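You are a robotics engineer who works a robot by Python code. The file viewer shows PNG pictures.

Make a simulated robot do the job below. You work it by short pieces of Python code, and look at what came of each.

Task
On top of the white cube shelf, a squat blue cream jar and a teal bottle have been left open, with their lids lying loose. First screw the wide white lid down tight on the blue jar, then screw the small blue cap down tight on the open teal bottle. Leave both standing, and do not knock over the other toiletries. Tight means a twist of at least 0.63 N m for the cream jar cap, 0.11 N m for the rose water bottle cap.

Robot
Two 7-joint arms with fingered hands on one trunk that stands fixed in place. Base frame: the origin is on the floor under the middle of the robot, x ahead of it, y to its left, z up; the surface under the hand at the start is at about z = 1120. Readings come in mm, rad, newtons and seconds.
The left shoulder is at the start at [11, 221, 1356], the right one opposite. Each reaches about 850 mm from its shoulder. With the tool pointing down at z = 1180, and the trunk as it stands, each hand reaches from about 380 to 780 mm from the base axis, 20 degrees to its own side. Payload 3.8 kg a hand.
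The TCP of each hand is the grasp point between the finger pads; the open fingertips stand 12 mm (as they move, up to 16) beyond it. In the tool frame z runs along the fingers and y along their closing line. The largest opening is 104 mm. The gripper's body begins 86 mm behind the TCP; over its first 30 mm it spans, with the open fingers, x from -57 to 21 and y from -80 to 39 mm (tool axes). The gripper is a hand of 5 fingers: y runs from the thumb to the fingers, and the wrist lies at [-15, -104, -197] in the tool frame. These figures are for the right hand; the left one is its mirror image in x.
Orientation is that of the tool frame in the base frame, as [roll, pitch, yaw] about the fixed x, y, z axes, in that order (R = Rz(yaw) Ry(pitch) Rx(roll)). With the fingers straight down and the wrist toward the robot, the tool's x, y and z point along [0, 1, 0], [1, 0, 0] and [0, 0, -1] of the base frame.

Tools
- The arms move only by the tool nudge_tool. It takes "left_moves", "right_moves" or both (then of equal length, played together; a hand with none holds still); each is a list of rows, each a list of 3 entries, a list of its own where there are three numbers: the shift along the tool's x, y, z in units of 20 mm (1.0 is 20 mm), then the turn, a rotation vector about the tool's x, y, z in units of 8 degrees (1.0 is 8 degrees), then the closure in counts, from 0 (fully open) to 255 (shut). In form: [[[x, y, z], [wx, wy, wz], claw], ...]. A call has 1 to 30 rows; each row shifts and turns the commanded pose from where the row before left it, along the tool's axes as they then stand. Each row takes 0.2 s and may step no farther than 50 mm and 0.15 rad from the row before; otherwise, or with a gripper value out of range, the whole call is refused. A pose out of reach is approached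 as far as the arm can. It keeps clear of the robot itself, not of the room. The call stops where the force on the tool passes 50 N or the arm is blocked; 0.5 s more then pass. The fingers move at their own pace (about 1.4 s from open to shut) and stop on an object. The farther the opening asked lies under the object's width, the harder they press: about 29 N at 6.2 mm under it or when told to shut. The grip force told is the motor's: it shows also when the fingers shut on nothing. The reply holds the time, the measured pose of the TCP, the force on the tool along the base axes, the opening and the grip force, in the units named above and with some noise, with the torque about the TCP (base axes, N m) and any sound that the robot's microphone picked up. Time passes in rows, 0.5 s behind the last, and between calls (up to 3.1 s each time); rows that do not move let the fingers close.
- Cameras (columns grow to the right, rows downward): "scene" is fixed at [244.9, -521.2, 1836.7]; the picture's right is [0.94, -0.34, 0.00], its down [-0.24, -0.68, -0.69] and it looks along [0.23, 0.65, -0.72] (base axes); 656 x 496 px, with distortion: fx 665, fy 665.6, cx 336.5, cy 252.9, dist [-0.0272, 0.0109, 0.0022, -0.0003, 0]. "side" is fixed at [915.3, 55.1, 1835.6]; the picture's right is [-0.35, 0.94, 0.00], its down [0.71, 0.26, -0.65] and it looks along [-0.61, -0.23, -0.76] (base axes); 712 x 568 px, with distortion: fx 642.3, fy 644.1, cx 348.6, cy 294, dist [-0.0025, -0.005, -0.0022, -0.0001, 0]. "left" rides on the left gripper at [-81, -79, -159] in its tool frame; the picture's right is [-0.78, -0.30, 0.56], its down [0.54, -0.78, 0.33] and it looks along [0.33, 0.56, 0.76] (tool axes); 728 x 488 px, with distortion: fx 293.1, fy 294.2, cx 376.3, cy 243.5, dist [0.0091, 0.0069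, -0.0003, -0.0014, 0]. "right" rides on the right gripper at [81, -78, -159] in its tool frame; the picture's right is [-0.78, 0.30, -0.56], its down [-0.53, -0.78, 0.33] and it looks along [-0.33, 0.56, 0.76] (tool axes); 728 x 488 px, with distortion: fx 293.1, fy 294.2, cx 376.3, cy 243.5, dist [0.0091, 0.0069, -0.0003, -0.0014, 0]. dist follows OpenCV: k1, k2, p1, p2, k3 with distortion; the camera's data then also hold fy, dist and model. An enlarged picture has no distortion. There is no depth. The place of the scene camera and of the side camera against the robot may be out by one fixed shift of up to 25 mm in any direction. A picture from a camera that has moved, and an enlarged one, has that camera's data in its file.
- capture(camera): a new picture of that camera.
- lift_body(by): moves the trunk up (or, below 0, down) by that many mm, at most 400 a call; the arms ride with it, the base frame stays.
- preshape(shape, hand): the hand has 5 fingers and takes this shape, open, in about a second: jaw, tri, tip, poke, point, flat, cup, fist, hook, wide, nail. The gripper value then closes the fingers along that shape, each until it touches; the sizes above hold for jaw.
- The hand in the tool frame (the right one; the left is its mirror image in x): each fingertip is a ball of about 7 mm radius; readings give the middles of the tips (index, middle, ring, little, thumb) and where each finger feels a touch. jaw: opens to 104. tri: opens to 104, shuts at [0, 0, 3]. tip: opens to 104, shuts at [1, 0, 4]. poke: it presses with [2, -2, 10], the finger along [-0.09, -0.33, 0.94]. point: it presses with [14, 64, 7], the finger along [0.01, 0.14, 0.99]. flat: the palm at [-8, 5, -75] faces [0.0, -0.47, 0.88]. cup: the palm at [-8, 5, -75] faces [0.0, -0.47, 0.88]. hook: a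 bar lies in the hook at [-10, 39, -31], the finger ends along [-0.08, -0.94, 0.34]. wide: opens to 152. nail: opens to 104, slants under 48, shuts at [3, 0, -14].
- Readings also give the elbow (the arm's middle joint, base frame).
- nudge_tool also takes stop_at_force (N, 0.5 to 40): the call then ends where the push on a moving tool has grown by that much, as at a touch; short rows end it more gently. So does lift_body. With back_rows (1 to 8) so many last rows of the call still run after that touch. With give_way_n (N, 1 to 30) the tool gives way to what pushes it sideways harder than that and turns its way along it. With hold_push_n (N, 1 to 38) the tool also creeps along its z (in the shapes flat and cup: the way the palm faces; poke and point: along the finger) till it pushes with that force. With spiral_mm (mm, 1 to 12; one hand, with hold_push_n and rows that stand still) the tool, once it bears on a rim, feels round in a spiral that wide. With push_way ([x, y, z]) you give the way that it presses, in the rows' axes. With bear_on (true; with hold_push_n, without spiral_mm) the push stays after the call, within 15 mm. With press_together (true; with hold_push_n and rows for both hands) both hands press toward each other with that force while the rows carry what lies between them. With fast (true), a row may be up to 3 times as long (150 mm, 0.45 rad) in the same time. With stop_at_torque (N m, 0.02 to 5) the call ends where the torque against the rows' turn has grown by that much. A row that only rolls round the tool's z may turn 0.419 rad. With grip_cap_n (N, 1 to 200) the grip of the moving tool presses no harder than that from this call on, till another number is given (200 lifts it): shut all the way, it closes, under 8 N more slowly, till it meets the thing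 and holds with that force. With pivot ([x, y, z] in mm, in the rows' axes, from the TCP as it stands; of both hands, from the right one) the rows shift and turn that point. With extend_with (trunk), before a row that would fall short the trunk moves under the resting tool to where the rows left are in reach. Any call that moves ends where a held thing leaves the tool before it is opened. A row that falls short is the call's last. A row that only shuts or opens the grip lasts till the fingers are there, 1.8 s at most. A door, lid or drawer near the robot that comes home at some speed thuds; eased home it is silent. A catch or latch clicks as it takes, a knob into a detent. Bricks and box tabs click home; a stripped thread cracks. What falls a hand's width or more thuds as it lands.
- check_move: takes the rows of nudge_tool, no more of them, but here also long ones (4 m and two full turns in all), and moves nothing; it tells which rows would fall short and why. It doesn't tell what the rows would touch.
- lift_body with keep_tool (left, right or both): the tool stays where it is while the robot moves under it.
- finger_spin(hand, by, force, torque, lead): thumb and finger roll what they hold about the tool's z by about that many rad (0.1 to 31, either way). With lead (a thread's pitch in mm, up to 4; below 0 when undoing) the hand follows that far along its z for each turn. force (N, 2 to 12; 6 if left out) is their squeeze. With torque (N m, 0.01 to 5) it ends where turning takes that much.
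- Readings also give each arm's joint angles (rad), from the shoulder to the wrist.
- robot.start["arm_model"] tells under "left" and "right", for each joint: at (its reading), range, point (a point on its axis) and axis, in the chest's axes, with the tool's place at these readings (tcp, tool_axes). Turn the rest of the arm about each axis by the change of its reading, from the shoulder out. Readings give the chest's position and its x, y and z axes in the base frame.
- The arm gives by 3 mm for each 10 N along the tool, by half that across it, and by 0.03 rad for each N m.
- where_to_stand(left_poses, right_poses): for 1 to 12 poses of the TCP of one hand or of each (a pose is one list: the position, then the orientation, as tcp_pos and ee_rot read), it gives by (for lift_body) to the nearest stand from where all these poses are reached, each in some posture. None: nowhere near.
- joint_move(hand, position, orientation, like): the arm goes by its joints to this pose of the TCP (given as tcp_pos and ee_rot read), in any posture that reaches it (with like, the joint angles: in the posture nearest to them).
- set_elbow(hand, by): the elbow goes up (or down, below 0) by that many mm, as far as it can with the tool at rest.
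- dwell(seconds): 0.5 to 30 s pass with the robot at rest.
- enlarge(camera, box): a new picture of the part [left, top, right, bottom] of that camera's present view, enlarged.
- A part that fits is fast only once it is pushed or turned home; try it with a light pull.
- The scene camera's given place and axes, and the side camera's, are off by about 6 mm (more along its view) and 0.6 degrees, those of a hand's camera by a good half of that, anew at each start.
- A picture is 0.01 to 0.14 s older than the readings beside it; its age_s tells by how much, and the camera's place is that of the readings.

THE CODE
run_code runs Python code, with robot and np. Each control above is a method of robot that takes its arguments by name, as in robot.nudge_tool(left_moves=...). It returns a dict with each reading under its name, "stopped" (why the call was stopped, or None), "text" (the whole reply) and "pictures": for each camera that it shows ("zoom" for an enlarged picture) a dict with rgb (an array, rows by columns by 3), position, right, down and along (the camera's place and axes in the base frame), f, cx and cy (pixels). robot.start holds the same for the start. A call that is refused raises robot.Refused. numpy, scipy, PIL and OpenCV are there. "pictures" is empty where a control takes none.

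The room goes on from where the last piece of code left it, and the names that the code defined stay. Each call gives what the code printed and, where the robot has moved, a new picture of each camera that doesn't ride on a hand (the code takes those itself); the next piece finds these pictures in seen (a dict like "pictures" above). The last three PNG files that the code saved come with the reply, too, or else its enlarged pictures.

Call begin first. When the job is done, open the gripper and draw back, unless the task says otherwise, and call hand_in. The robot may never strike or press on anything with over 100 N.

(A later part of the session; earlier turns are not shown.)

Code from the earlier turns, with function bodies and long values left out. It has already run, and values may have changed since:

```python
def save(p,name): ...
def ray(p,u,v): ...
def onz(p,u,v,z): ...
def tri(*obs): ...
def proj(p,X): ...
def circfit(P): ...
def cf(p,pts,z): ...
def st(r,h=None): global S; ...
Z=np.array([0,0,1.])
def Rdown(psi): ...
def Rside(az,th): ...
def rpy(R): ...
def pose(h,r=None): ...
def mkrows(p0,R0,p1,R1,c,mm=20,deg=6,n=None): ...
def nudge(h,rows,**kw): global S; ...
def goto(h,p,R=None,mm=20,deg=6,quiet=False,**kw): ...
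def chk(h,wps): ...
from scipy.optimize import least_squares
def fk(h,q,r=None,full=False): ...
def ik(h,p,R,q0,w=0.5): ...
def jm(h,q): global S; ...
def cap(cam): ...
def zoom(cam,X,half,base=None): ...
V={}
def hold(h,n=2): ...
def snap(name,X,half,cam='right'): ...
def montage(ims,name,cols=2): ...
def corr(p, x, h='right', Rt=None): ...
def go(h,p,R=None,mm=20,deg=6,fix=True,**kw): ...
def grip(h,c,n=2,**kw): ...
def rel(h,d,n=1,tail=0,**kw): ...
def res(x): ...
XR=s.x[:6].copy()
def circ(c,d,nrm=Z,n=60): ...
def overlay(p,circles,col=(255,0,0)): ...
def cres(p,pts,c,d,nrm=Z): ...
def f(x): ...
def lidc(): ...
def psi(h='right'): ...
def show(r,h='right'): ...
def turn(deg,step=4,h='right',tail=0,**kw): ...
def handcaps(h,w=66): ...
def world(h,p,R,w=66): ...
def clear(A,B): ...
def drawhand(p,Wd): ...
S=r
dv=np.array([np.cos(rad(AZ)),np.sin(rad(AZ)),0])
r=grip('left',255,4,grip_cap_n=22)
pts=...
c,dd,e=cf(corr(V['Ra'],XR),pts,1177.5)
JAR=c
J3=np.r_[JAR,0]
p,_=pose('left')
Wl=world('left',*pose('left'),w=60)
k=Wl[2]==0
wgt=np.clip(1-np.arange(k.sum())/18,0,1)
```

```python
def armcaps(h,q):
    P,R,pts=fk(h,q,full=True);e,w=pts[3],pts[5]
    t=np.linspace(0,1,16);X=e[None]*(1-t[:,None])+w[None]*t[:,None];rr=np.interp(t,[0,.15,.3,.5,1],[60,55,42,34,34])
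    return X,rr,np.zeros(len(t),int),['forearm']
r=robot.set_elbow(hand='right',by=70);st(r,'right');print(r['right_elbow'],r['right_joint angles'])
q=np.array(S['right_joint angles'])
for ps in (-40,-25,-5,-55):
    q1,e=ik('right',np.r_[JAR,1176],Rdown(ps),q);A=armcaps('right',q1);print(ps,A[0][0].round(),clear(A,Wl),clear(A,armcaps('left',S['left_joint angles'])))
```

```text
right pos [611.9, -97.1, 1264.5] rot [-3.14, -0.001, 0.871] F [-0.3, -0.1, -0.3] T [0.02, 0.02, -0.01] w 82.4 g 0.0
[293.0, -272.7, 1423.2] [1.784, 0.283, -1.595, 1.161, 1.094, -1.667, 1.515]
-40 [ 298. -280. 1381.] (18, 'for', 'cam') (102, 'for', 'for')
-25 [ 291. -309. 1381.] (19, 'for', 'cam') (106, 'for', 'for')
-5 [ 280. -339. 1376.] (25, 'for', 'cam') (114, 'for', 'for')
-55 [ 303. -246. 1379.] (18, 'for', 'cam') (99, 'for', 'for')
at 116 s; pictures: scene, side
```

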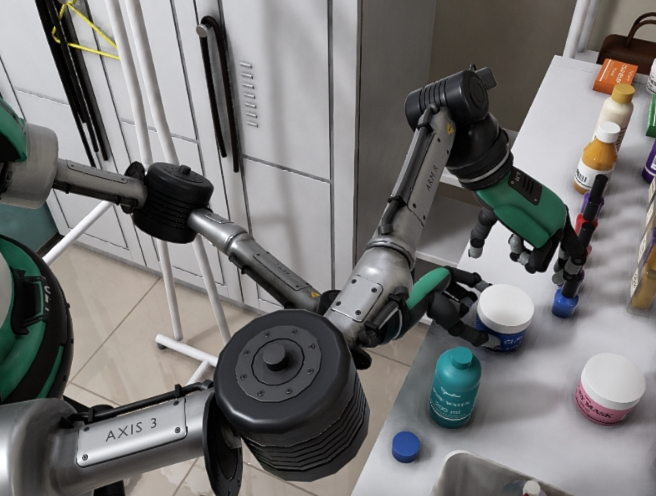

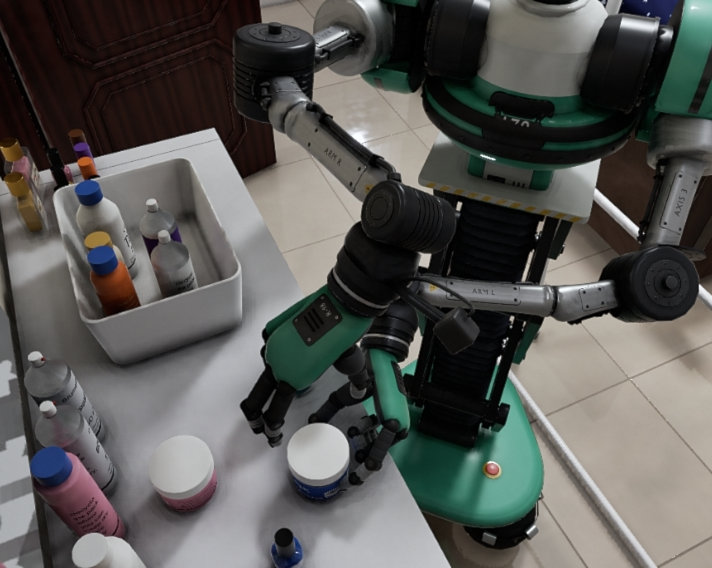

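```python
r=grip('right',62,2)
go('right',np.r_[JAR,1205],Rdown(-25),mm=10,deg=3,stop_at_force=4);print(S['right_elbow'])
go('right',np.r_[JAR,1176.5],Rdown(-25),mm=5,deg=3,stop_at_force=3);print(S['right_elbow']);st(S,'left')
def look4(X=None,half=65):
    X=np.r_[JAR,1165] if X is None else X
    montage([snap('La',X,half,'left'),snap('Ra',X,half),zoom('side',X,half),zoom('scene',X,half)],'a.png')
look4()
```

```text
right pos [612.4, -95.5, 1204.8] rot [3.141, 0.005, 1.137] F [0.4, -0.8, 0.3] T [0.0, -0.06, 0.01] w 78.1 g 0.0
[290.6, -306.8, 1391.4]
right pos [614.3, -95.8, 1175.8] rot [3.141, 0.003, 1.138] F [1.0, -1.6, 3.2] T [0.13, 0.13, 0.08] w 77.2 g 0.0
[291.6, -308.0, 1377.8]
left pos [606.6, -88.1, 1150.9] rot [3.141, 1.14, 2.584] F [-0.3, 2.9, -4.8] T [-0.1, -0.15, -0.05] w 51.2 g 22.0
at 126 s; pictures: scene, side, a.png
```

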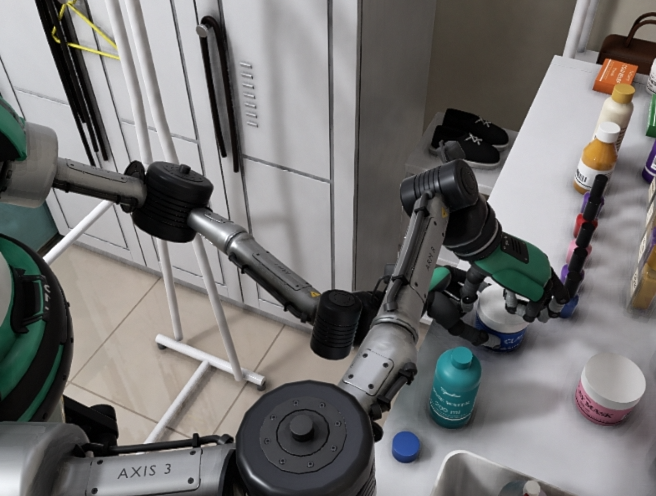

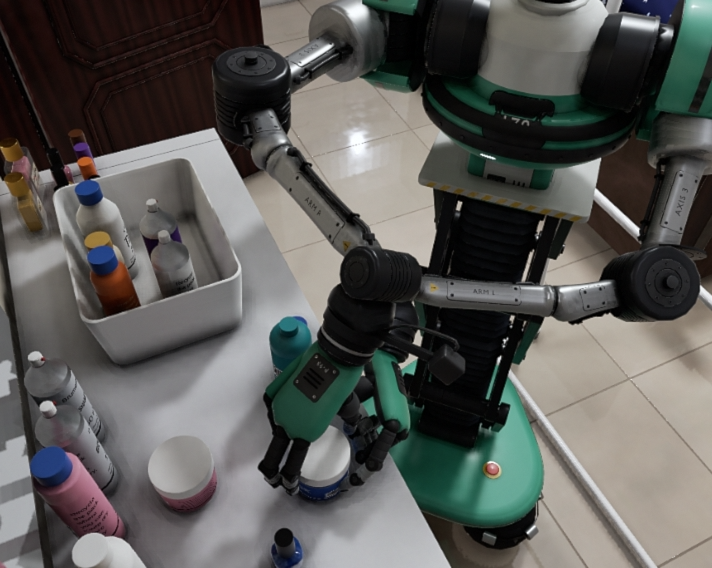

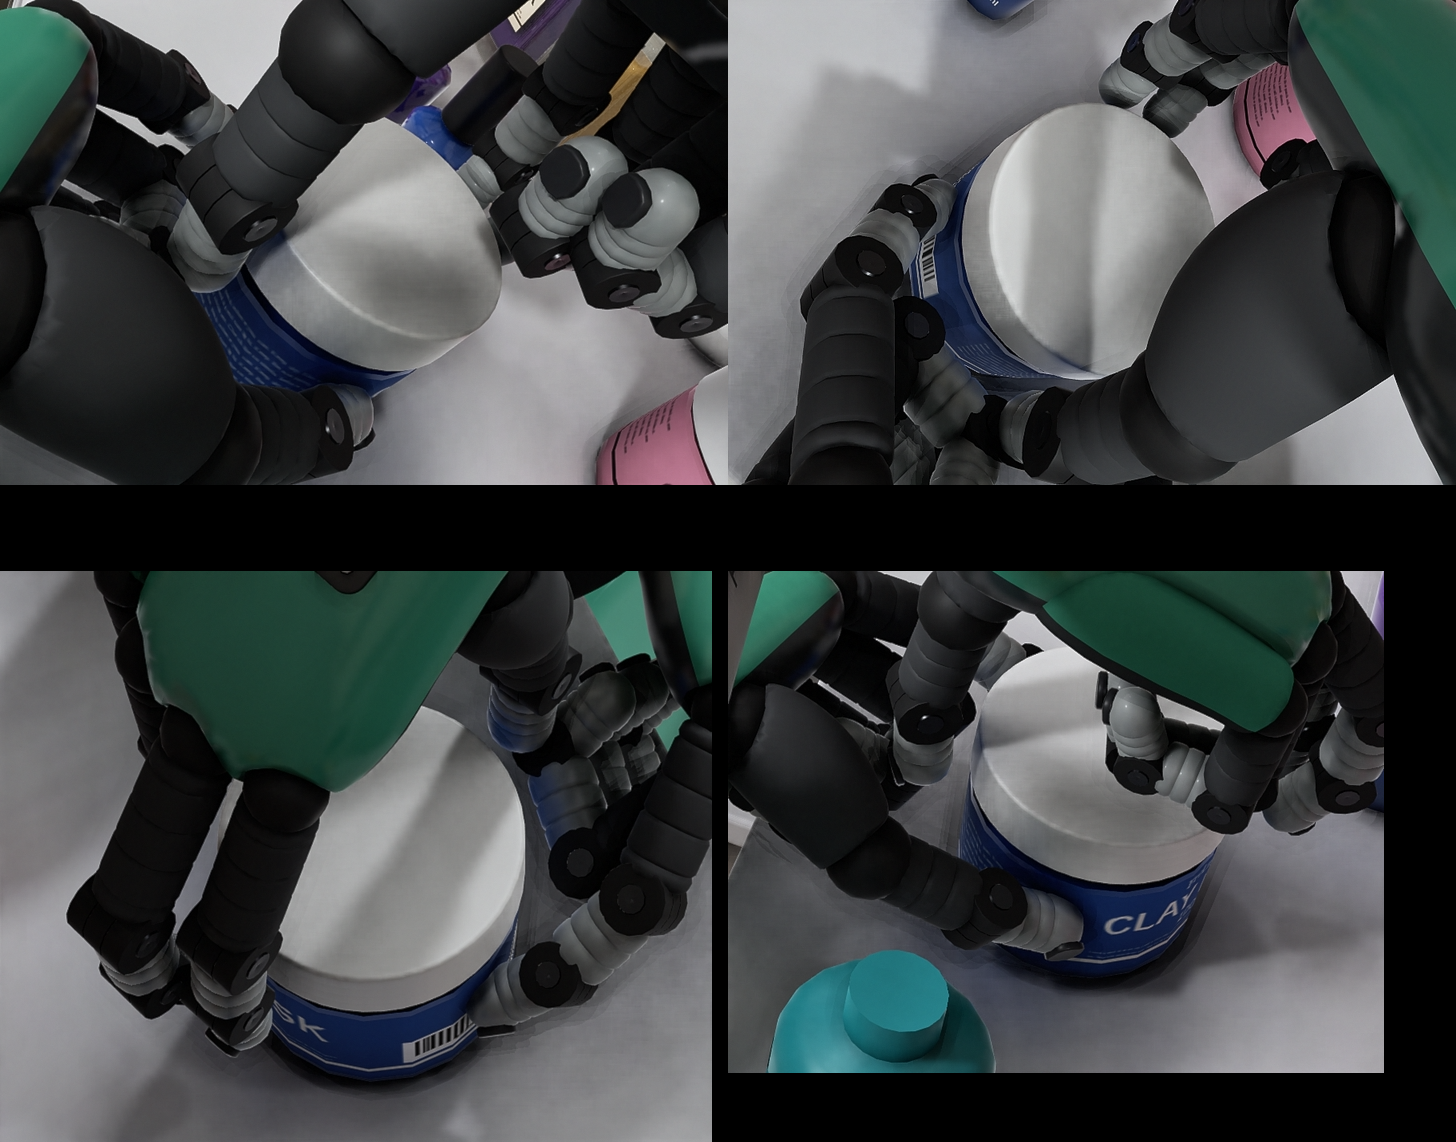

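```python
r=rel('right',(-1,0,8),3,2);show(r);show(r,'left')
r=turn(-19,3,tail=2);show(r,'left')
go('right',np.r_[JAR,1178.5],Rdown(-6),mm=2,deg=3,stop_at_force=2.5);show(S,'left')
r=grip('right',255,3,grip_cap_n=8);show(r);show(r,'left');print(r['right_fingertips'],r.get('right_touch'))
r=grip('right',255,3,grip_cap_n=18);show(r);show(r,'left');print(r['right_fingertips'],r.get('right_touch'))
look4()
```

```text
psi -24.7 pos [612.8, -94.7, 1181.5] F [-0.4, 0.5, -0.2] T [-0.02, 0.02, -0.02] w 78.2 g 0.1 |  []
psi 58.2 pos [604.3, -90.1, 1151.1] F [-0.3, 0.4, -1.4] T [-0.02, -0.02, 0.03] w 51.1 g 22.1 |  []
psi -6.1 pos [612.0, -94.3, 1182.8] F [0.4, 0.1, 0.4] T [-0.02, -0.03, 0.01] w 77.4 g 0.0 |  []
psi 58.2 pos [604.3, -89.9, 1150.9] F [-0.2, -0.5, 0.0] T [-0.03, 0.0, -0.02] w 51.1 g 22.5 |  []
right pos [613.6, -94.8, 1177.6] rot [-3.136, 0.001, 1.466] F [0.6, -0.6, 0.3] T [-0.03, 0.0, 0.03] w 77.4 g 0.0
psi 58.2 pos [604.4, -89.9, 1150.8] F [0.5, 0.6, -0.9] T [-0.02, 0.0, -0.02] w 51.1 g 22.0 |  []
psi -6.0 pos [613.8, -94.9, 1177.5] F [1.3, -0.1, 0.9] T [-0.03, -0.02, 0.02] w 60.1 g 8.1 |  []
psi 58.1 pos [604.2, -89.9, 1150.8] F [-0.9, 0.1, -0.4] T [0.01, 0.01, -0.01] w 51.1 g 21.6 |  []
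[[8.5, 37.9, 3.6], [-8.5, 38.8, 4.1], [-24.4, -6.0, -63.0], [-35.5, -7.7, -68.0], [-0.1, -37.9, 2.8]] [[7.5, 33.7, 4.2], [-8.6, 33.0, 4.2], None, None, [-0.8, -31.7, 2.3]]
psi -6.0 pos [613.8, -94.8, 1177.5] F [0.7, 0.2, -0.1] T [-0.03, 0.0, -0.01] w 58.3 g 18.2 |  []
psi 58.1 pos [604.3, -90.0, 1150.7] F [-0.4, -0.1, -0.8] T [0.03, -0.02, 0.02] w 51.1 g 22.5 |  []
[[8.5, 37.9, 3.6], [-8.8, 38.2, 4.3], [-25.1, -5.0, -64.6], [-36.6, -6.3, -70.3], [0.8, -37.2, 3.3]] [[6.6, 34.0, 3.9], [-8.3, 34.2, 4.0], None, None, [0.0, -31.8, 3.2]]
at 134 s; pictures: scene, side, a.png
```

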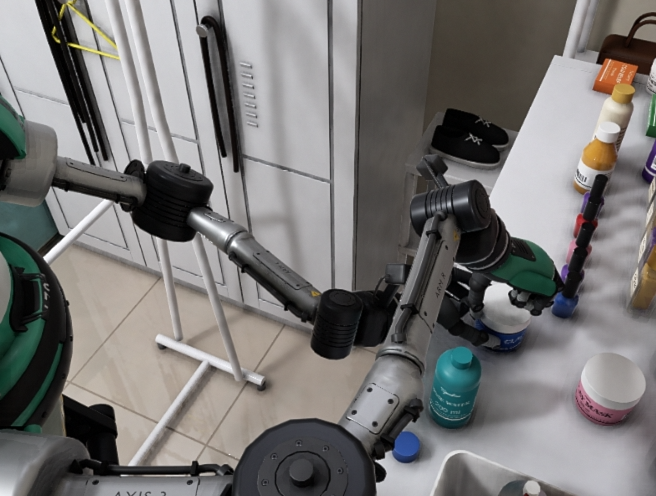

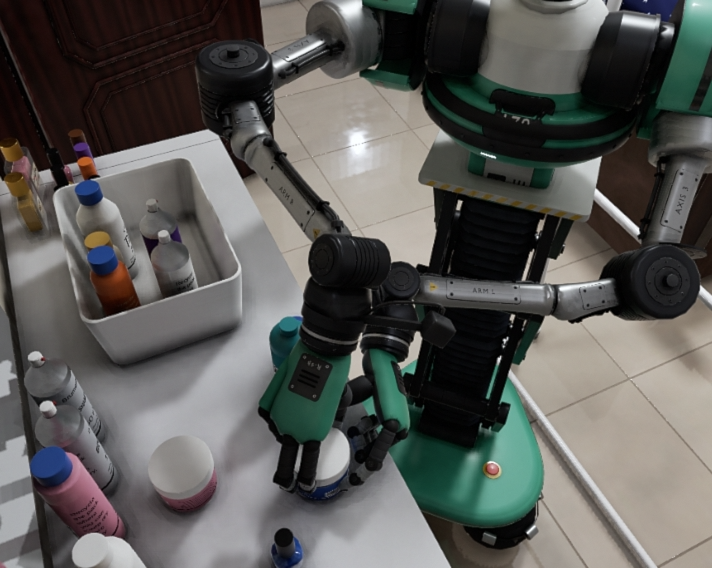

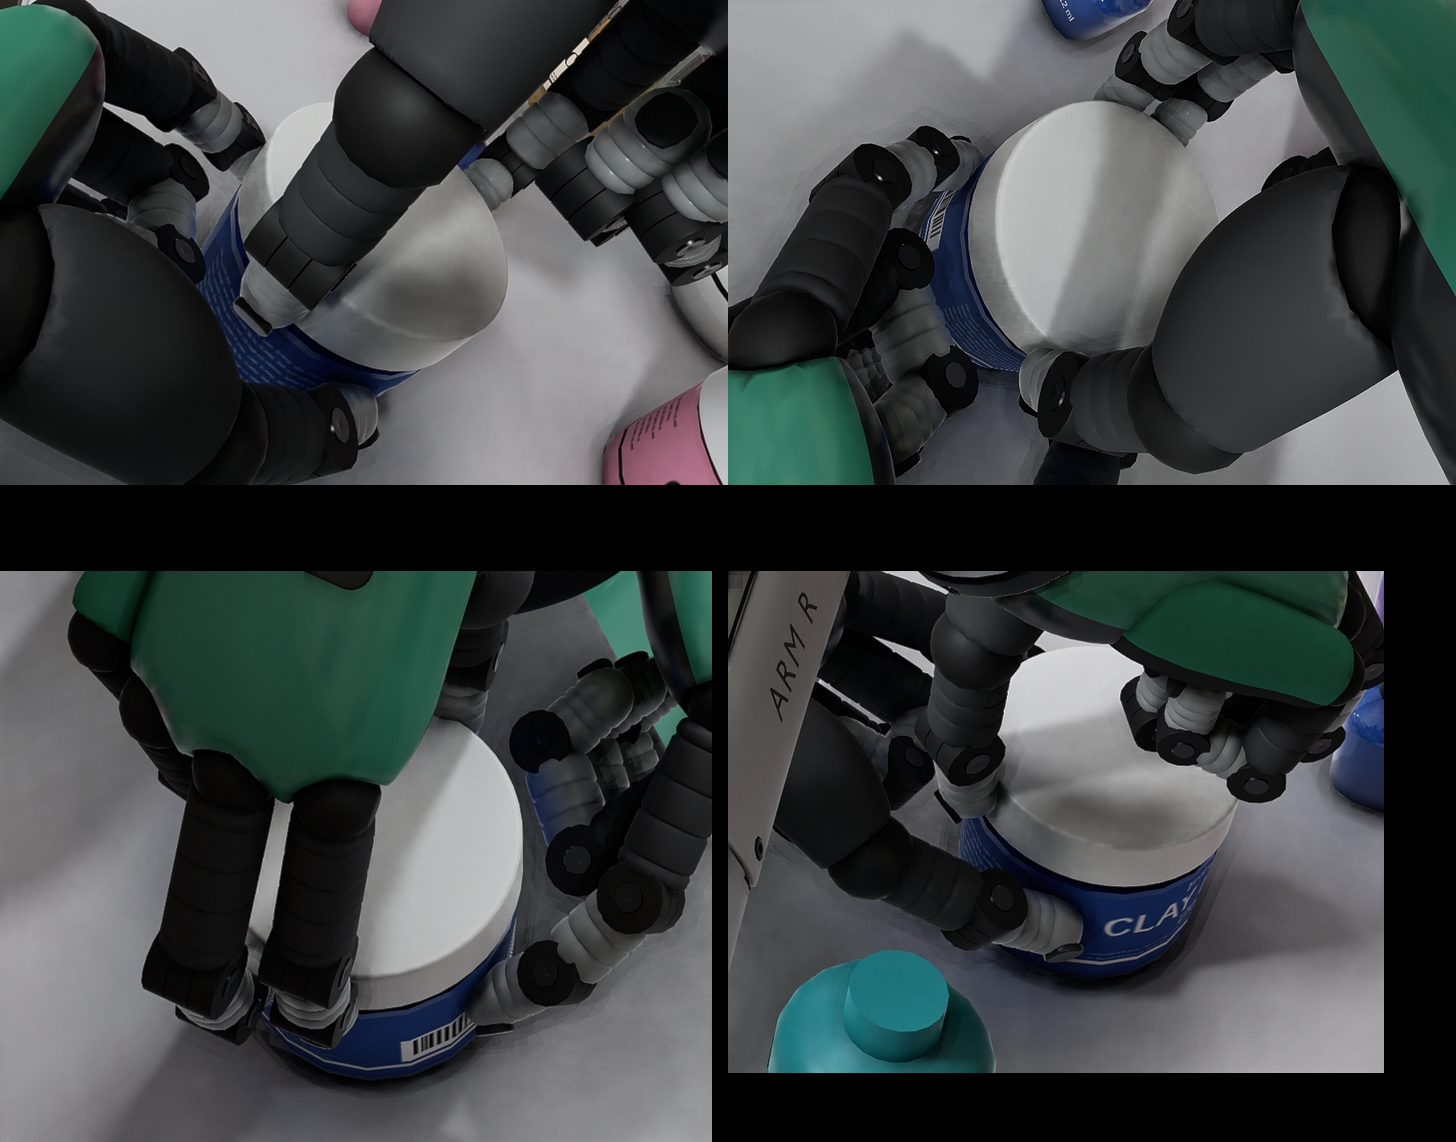

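```python
def pivot_from_touch(r,rad_=33.5):
    T=r.get('right_touch')
    try:
        P=np.array([t for t in T if t is not None],float)[:,:2]
        if len(P)<3: return [0,0,0]
        s=least_squares(lambda c:np.r_[np.linalg.norm(P-c,axis=1)-rad_,0.5*c[0]],[0,0]);return [float(s.x[0]),float(s.x[1]),0.]
    except Exception as e: return [0,0,0]
pv=pivot_from_touch(S);print(pv)
r=grip('right',255,5,hold_push_n=4);show(r);show(r,'left')
for i in range(3):
    r=turn(16,2,hold_push_n=4,pivot=pv,stop_at_torque=0.3);show(r,'left')
    if r['stopped']:break
print(r['right_elbow'])
look4()
```

```text
[-0.3649740852421082, 1.5298396926635796, 0.0]
psi -6.0 pos [613.2, -94.1, 1176.6] F [-0.6, 0.0, 4.4] T [-0.03, -0.02, 0.02] w 58.2 g 17.8 |  []
psi 58.3 pos [604.1, -90.0, 1150.6] F [0.2, 0.1, -2.4] T [-0.02, -0.01, 0.02] w 50.9 g 21.4 |  []
psi -21.8 pos [613.4, -94.1, 1176.6] F [-1.0, 1.1, 2.8] T [0.03, 0.05, 0.12] w 58.3 g 17.8 |  []
psi 58.0 pos [604.2, -89.9, 1150.7] F [-0.3, -1.7, -2.7] T [-0.06, 0.03, -0.1] w 50.9 g 22.4 |  []
psi -38.0 pos [613.7, -93.8, 1176.3] F [-0.5, 0.4, 4.6] T [0.03, 0.0, 0.06] w 58.2 g 17.9 |  []
psi 58.0 pos [604.2, -90.0, 1150.7] F [-0.1, 0.0, -2.4] T [-0.04, 0.03, -0.09] w 50.9 g 21.6 |  []
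psi -54.0 pos [613.4, -94.3, 1177.7] F [0.4, 0.4, 4.3] T [0.09, 0.02, 0.05] w 57.1 g 17.3 |  []
psi 58.0 pos [604.0, -90.0, 1150.6] F [-0.7, -0.5, -1.8] T [-0.04, 0.01, -0.09] w 50.9 g 21.9 |  []
[303.8, -246.8, 1372.6]
at 142 s; pictures: scene, side, a.png
```

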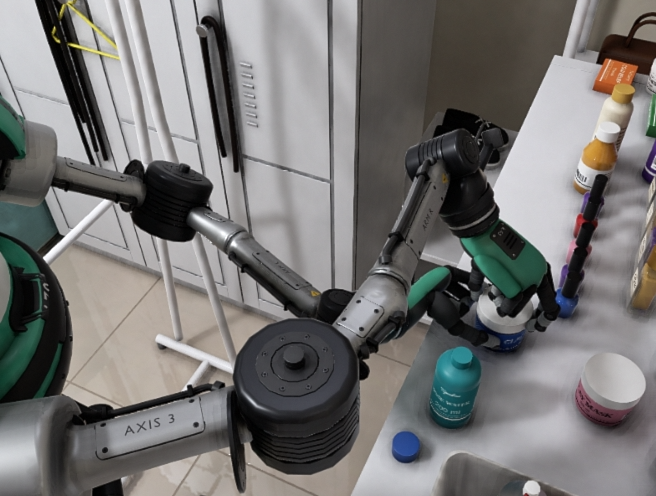

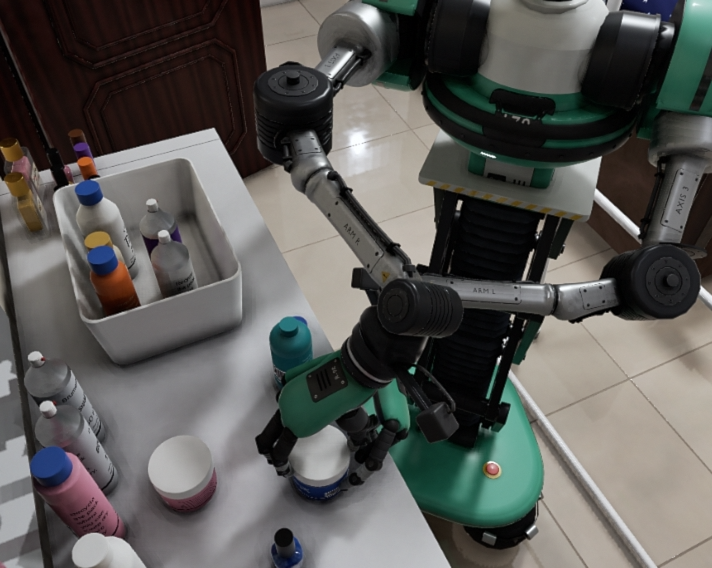

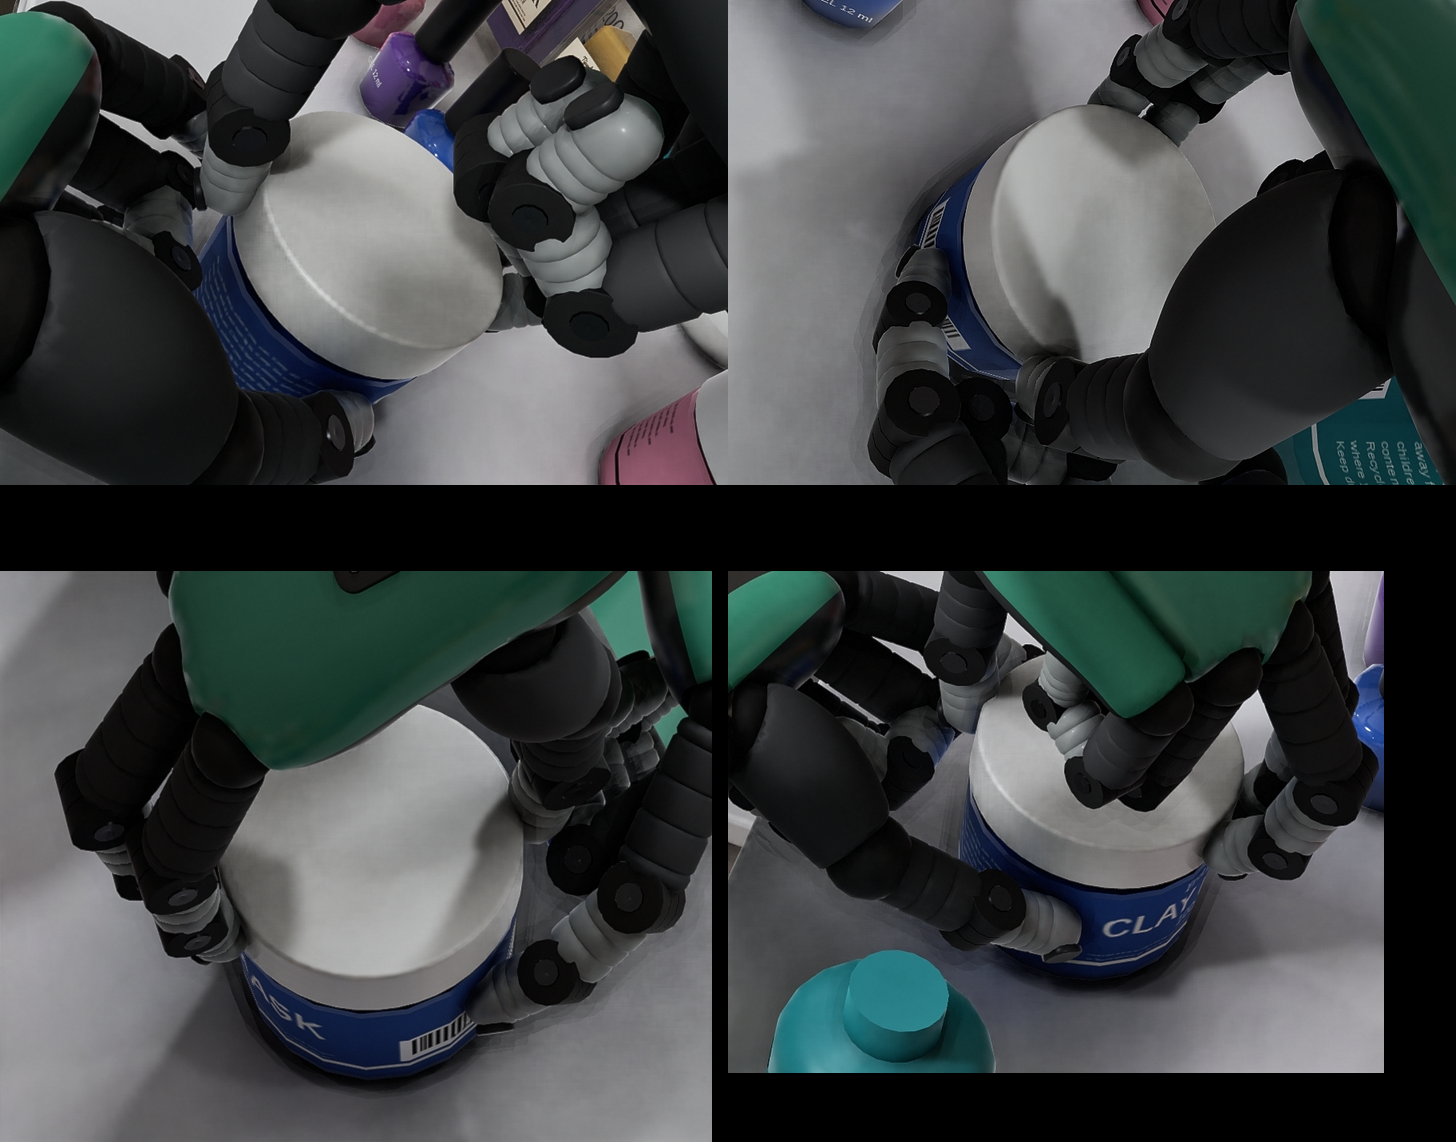

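```python
JC=np.array([613.8,-94.8]);TOT=48
def goq(h,p,R,mm=3,deg=4,**kw):
    r=goto(h,p,R,mm,deg,quiet=True,**kw)
    if not r['stopped']: r=hold(h,2)
    return r
def regrip(C,zg,ps=-6,op=66,lift=6,f=18):
    r=rel('right',(0,0,0.8),1,1)
    r=grip('right',op,2)
    p,_=pose('right');r=goq('right',np.r_[C,zg+lift],Rdown(psi()),mm=3)
    r=goq('right',np.r_[C,zg+lift],Rdown(ps),deg=5,stop_at_force=3)
    if r['stopped']: show(r);raise RuntimeError('stopped on return')
    r=goq('right',np.r_[C,zg],Rdown(ps),mm=2,stop_at_force=3)
    if r['stopped']: show(r);raise RuntimeError('stopped going down')
    p,_=pose('right')
    if np.linalg.norm(p-np.r_[C,zg])>1.2: r=rel('right',(np.r_[C,zg]-p)*0.6,2,2)
    r=grip('right',255,2,grip_cap_n=8)
    r=grip('right',255,2,grip_cap_n=f);show(r);print('  touch',r.get('right_touch'))
    return r
zg=1177.0
for k in range(3):
    r=regrip(JC,zg);pv=pivot_from_touch(r);a0=psi()
    r=grip('right',255,3,hold_push_n=4)
    r=turn(48,2,hold_push_n=4,pivot=pv,stop_at_torque=0.25);show(r,'left');TOT+=a0-psi();print('total',TOT)
    zg-=0.35
    if r['stopped']:break
look4()
```

```text
psi -5.9 pos [615.1, -96.0, 1176.3] F [0.3, 0.2, 0.5] T [0.0, 0.01, 0.02] w 59.0 g 18.3 |  []
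  touch [[6.6, 32.6, 4.4], [-7.6, 33.4, 4.0], None, None, [0.4, -33.1, 2.3]]
psi -54.0 pos [614.4, -95.2, 1176.2] F [0.7, 0.3, 3.7] T [-0.02, 0.01, 0.06] w 58.0 g 17.8 |  []
psi 58.1 pos [604.5, -89.4, 1151.3] F [-0.9, -0.7, -1.2] T [0.08, -0.05, -0.04] w 51.0 g 21.6 |  []
total 96.07125026359316
psi -6.1 pos [615.3, -95.5, 1178.6] F [-0.4, -2.0, 0.2] T [-0.02, -0.02, -0.05] w 58.9 g 18.1 |  []
  touch [[9.4, 32.4, 4.5], [-7.2, 32.7, 3.9], None, None, [-0.3, -33.5, 2.3]]
psi -53.9 pos [614.9, -95.0, 1176.3] F [1.3, -2.2, 3.8] T [-0.02, -0.02, 0.1] w 58.1 g 18.0 |  []
psi 58.1 pos [604.4, -89.1, 1151.3] F [-1.6, 2.4, -2.5] T [0.04, -0.03, -0.01] w 50.3 g 21.6 |  []
total 143.8554720026692
psi -5.9 pos [614.8, -95.3, 1176.4] F [1.5, -0.3, 0.0] T [0.02, -0.03, -0.01] w 59.0 g 18.1 |  []
  touch [[8.9, 32.9, 4.0], [-8.3, 33.0, 4.5], None, None, [-0.2, -32.7, 2.6]]
psi -53.8 pos [614.0, -93.4, 1175.3] F [1.6, -2.6, 4.7] T [0.01, 0.0, 0.06] w 58.1 g 17.8 |  []
psi 58.1 pos [604.1, -89.0, 1151.3] F [-2.4, 1.6, -2.4] T [0.02, 0.03, -0.06] w 50.2 g 21.9 |  []
total 191.75538244106457
at 195 s; pictures: scene, side, a.png
```

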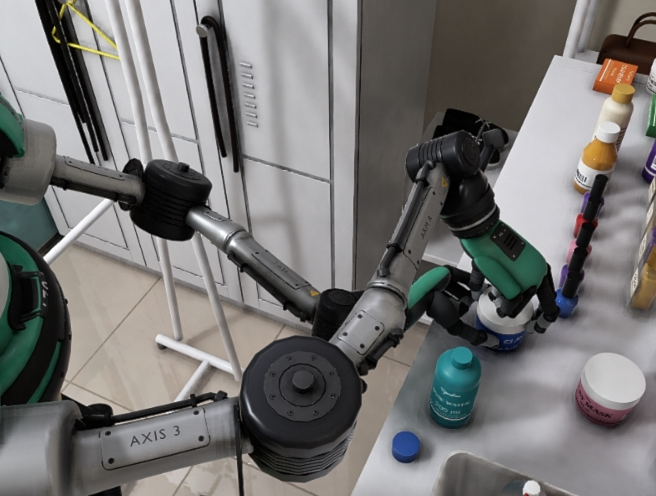

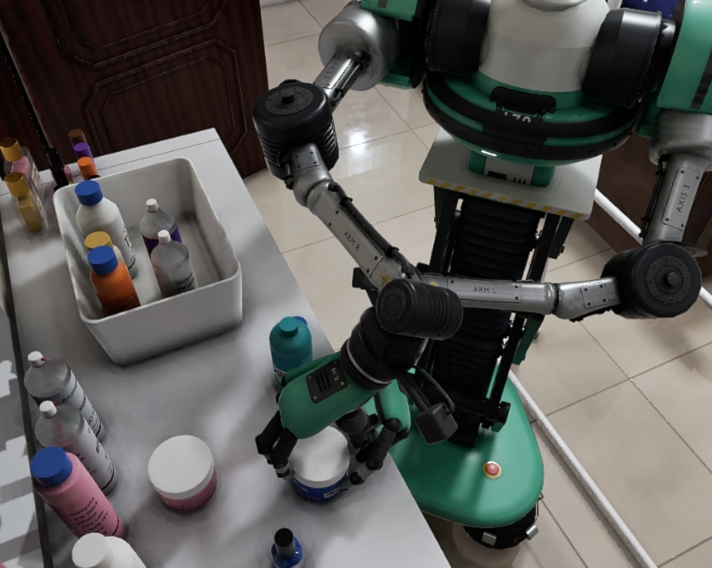

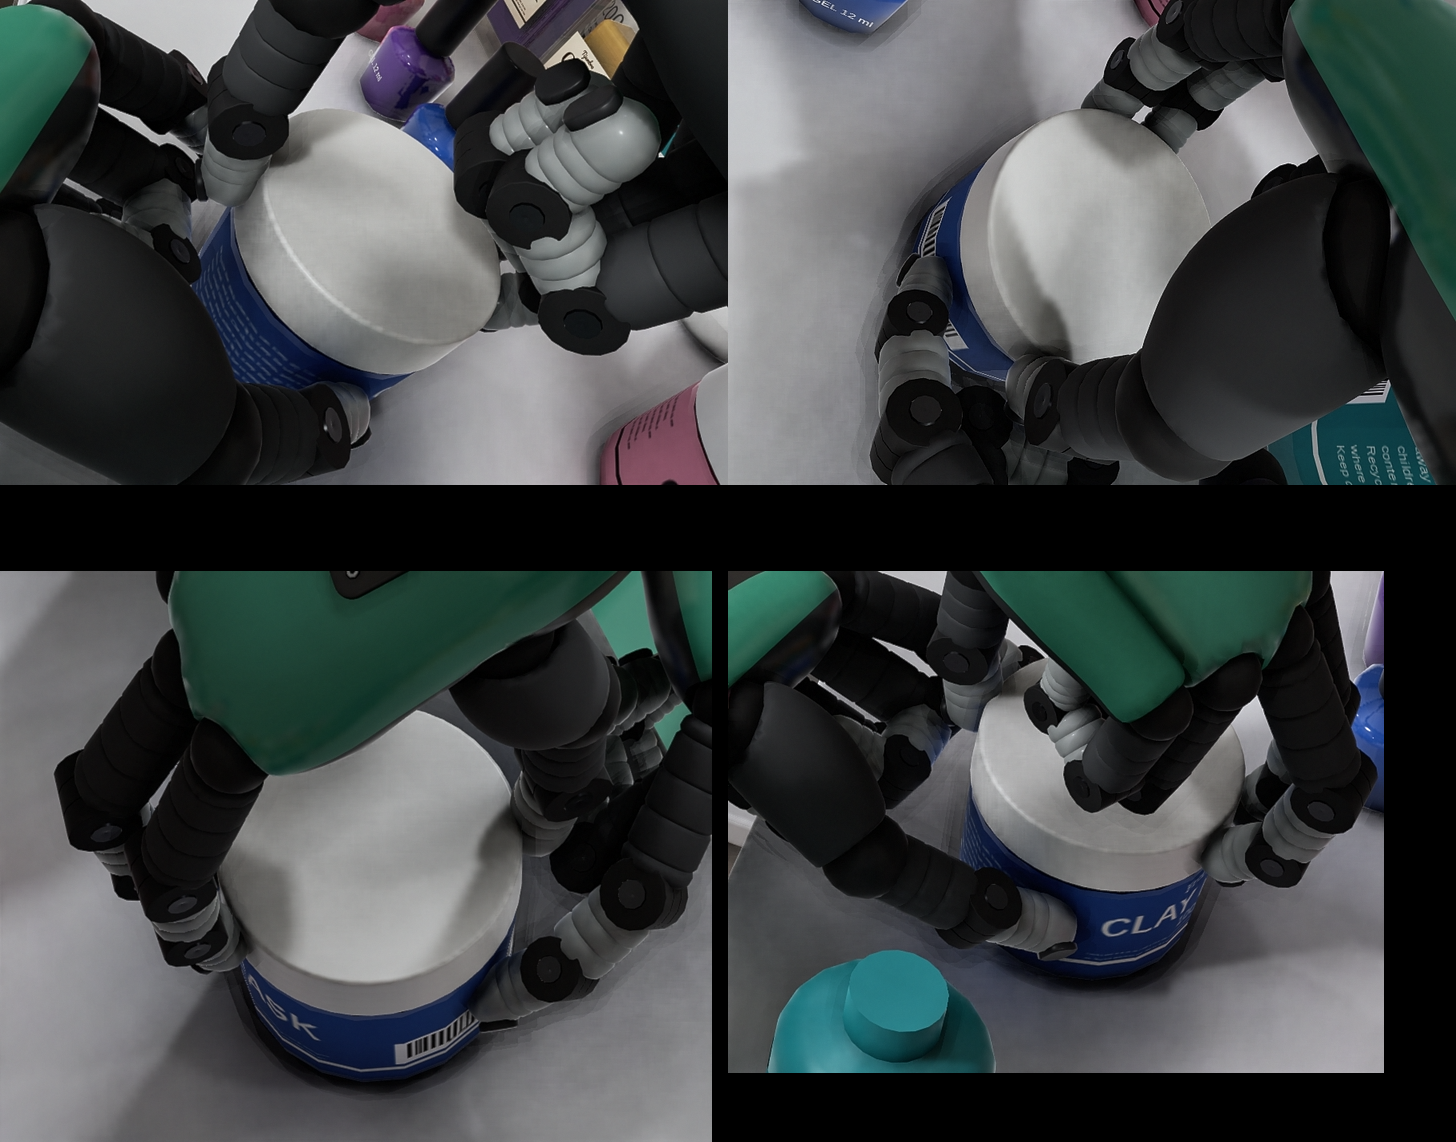

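```python
JC=np.array([614.2,-94.5])
for k in range(3):
    r=regrip(JC,zg);pv=pivot_from_touch(r);a0=psi()
    r=grip('right',255,3,hold_push_n=4)
    r=turn(48,2,hold_push_n=4,pivot=pv,stop_at_torque=0.25);show(r,'left');TOT+=a0-psi();print('total',TOT,r['left_touch'])
    zg-=0.35
    if r['stopped'] or r['right_ft_torque'][2]>0.2:break
look4()
```

```text
psi -5.9 pos [613.5, -94.2, 1176.3] F [1.7, -0.5, 0.1] T [-0.01, 0.0, -0.02] w 58.8 g 18.0 |  []
  touch [[7.9, 33.7, 4.6], [-6.4, 33.9, 4.1], None, None, [0.5, -31.7, 3.1]]
psi -53.8 pos [614.6, -95.4, 1174.9] F [1.8, -1.4, 4.8] T [-0.03, -0.01, 0.14] w 58.5 g 18.1 |  []
psi 58.0 pos [604.3, -89.3, 1151.3] F [-1.3, 1.0, -2.1] T [0.01, 0.02, -0.16] w 49.6 g 22.6 |  []
total 239.59691268983295 [[0.7, 30.1, 5.5], None, None, None, [1.5, -31.2, 3.7]]
psi -5.9 pos [614.9, -95.2, 1176.3] F [0.2, 0.7, 0.7] T [0.01, -0.01, -0.02] w 58.7 g 17.9 |  []
  touch [[7.7, 34.1, 3.7], [-8.5, 34.4, 3.9], None, None, [-1.3, -31.6, 3.0]]
psi -15.7 pos [615.3, -94.9, 1175.4] F [0.3, -0.7, 1.3] T [0.02, 0.02, 0.27] w 57.9 g 18.1 | stopped in row 6 (right hand): the torque grew by the amount asked; the commanded pose is now the measured one []
psi 57.4 pos [604.2, -89.6, 1151.2] F [-0.7, 0.6, -0.4] T [-0.03, 0.05, -0.22] w 48.6 g 21.4 | stopped in row 6 (right hand): the torque grew by the amount asked; the commanded pose is now the measured one []
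total 249.39428514183075 [[0.8, 29.5, 4.7], None, None, None, [1.0, -30.5, 3.7]]
at 227 s; pictures: scene, side, a.png
```

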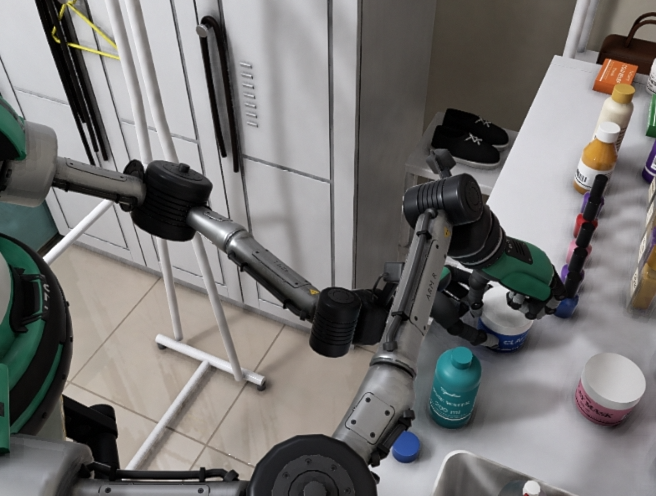

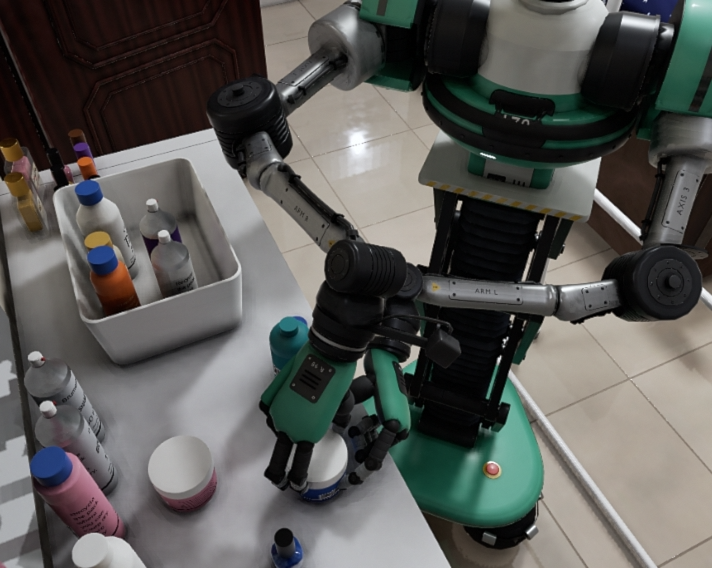

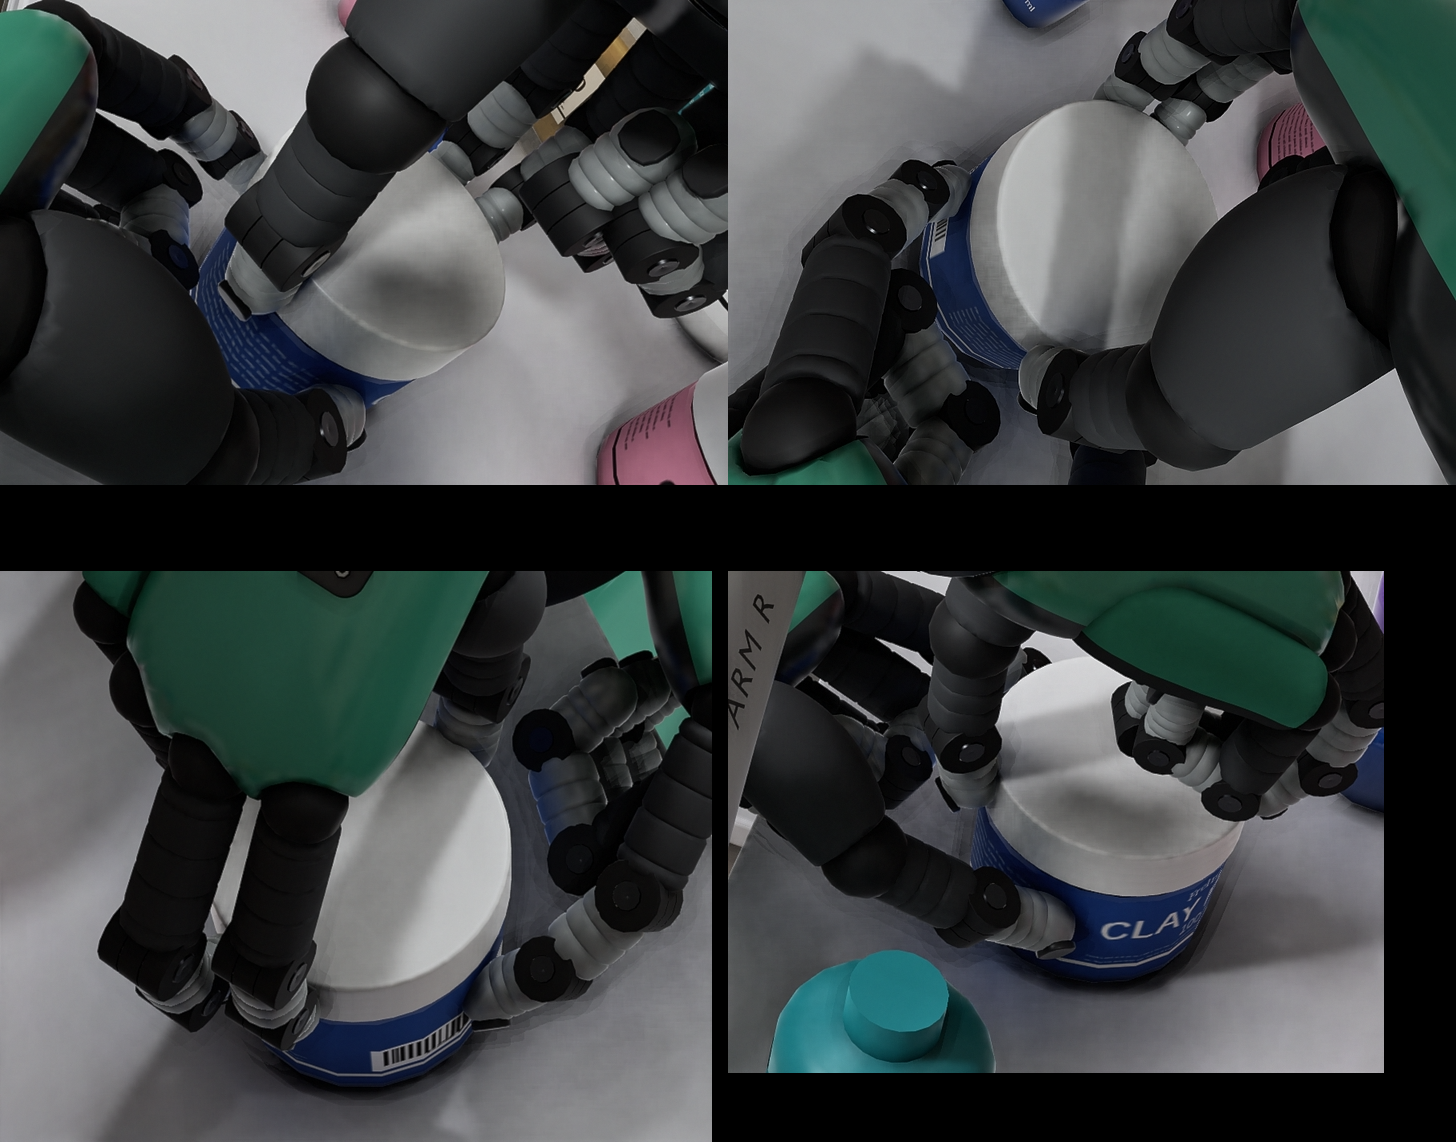

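```python
r=turn(-5,1,pivot=pv,tail=2);show(r,'left')
r=grip('left',255,4,grip_cap_n=1.5);show(r,'left');show(r);print(r['left_fingertips'],r.get('left_touch'))
r=rel('left',3.5*dv-1.5*Z,4,2);show(r,'left');show(r);print(r['left_fingertips'],r.get('left_touch'))
```

```text
psi -11.2 pos [615.1, -94.8, 1175.6] F [1.7, -2.4, 1.6] T [-0.04, -0.06, 0.0] w 57.4 g 17.6 |  []
psi 57.8 pos [604.0, -89.0, 1150.9] F [-1.5, 2.3, -0.8] T [0.05, -0.04, 0.0] w 48.1 g 22.1 |  []
psi 57.9 pos [604.0, -89.2, 1150.8] F [-1.1, 1.3, -1.8] T [0.04, 0.0, 0.07] w 56.2 g 2.3 |  []
psi -11.3 pos [615.2, -94.7, 1175.5] F [1.9, -1.7, 1.6] T [-0.01, -0.07, -0.06] w 57.2 g 17.9 |  []
[[1.2, 33.5, 3.2], [9.3, -3.0, -54.5], [25.1, -6.2, -61.1], [35.3, -6.7, -66.8], [0.4, -36.9, 2.6]] [[0.2, 29.6, 5.1], None, None, None, [-0.6, -31.3, 4.8]]
psi 57.8 pos [607.5, -89.2, 1149.5] F [-3.9, 2.4, -0.3] T [0.02, 0.03, 0.0] w 58.0 g 1.6 |  []
psi -11.3 pos [615.4, -94.5, 1175.4] F [2.1, -1.3, 0.7] T [-0.01, -0.08, -0.03] w 56.8 g 18.3 |  []
[[0.8, 35.3, 4.2], [8.7, -3.4, -50.9], [26.3, -6.0, -59.6], [36.8, -8.0, -64.8], [-0.3, -38.0, 3.1]] [[-0.5, 30.3, 5.5], None, None, None, [-0.9, -32.4, 4.1]]
at 231 s; pictures: scene, side
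```

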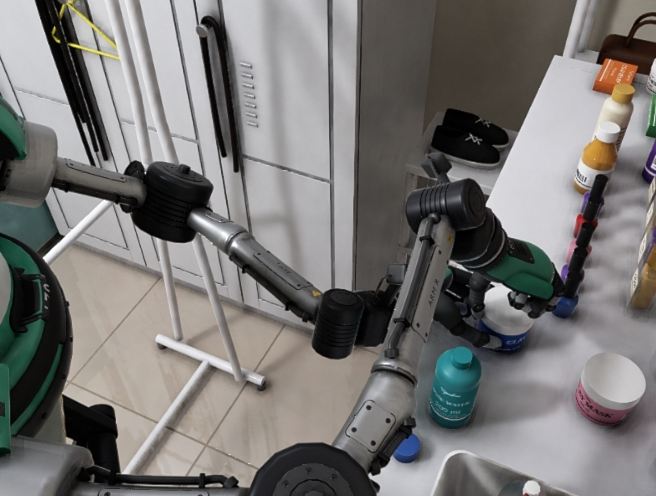

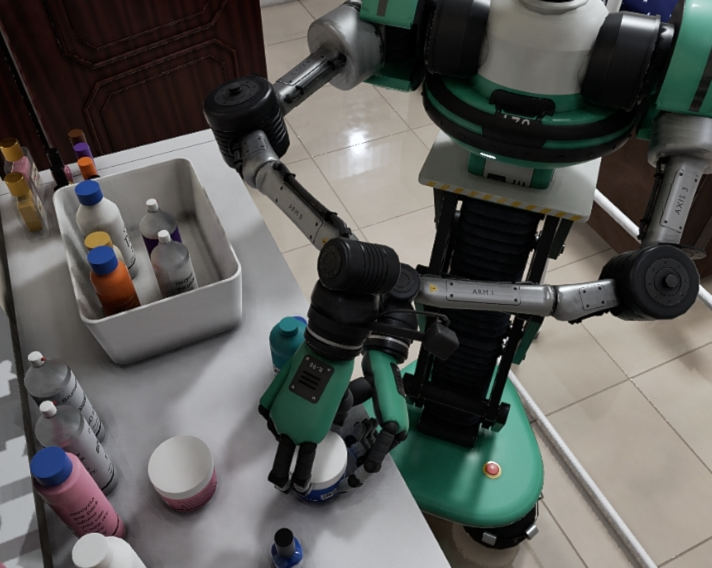

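```python
r=rel('left',4.5*dv-1.0*Z-0.7*np.cross(Z,dv),5,2);show(r,'left');show(r);print(r['left_fingertips'],r.get('left_touch'))
r=grip('left',255,3,grip_cap_n=10);show(r,'left');show(r)
r=grip('left',255,4,grip_cap_n=200);show(r,'left');show(r);print(r['left_fingertips'],r.get('left_touch'))
look4()
```

```text
psi 57.7 pos [611.2, -92.8, 1148.5] F [-2.6, 3.8, -0.6] T [0.03, 0.01, -0.05] w 59.1 g 1.8 |  []
psi -11.2 pos [615.4, -94.9, 1175.4] F [3.2, -2.4, 0.7] T [-0.05, -0.05, -0.01] w 57.3 g 18.2 |  []
[[1.2, 35.9, 3.9], [8.7, -3.4, -50.9], [26.3, -6.0, -59.6], [36.8, -8.0, -64.8], [0.8, -39.1, 2.8]] [[1.7, 31.1, 4.0], None, None, None, [0.1, -33.1, 3.9]]
psi 57.7 pos [611.1, -92.8, 1148.3] F [-3.0, 2.2, 0.4] T [-0.04, 0.02, -0.06] w 57.0 g 9.8 |  []
psi -11.2 pos [615.3, -95.2, 1175.4] F [2.6, -2.0, 0.2] T [0.0, -0.07, 0.03] w 57.3 g 17.9 |  []
psi 57.5 pos [610.9, -93.3, 1148.6] F [-3.6, 1.4, -0.8] T [-0.03, 0.07, -0.07] w 49.3 g 29.3 |  []
psi -11.1 pos [615.3, -95.1, 1175.4] F [3.1, -2.4, 1.0] T [-0.02, -0.08, 0.09] w 57.3 g 17.5 |  []
[[1.8, 34.8, 3.7], [9.1, -1.4, -58.4], [25.0, -4.8, -65.0], [36.7, -5.9, -70.1], [0.8, -36.0, 3.1]] [[1.2, 31.5, 4.3], None, None, None, [0.3, -32.4, 3.7]]
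at 235 s; pictures: scene, side, a.png
```

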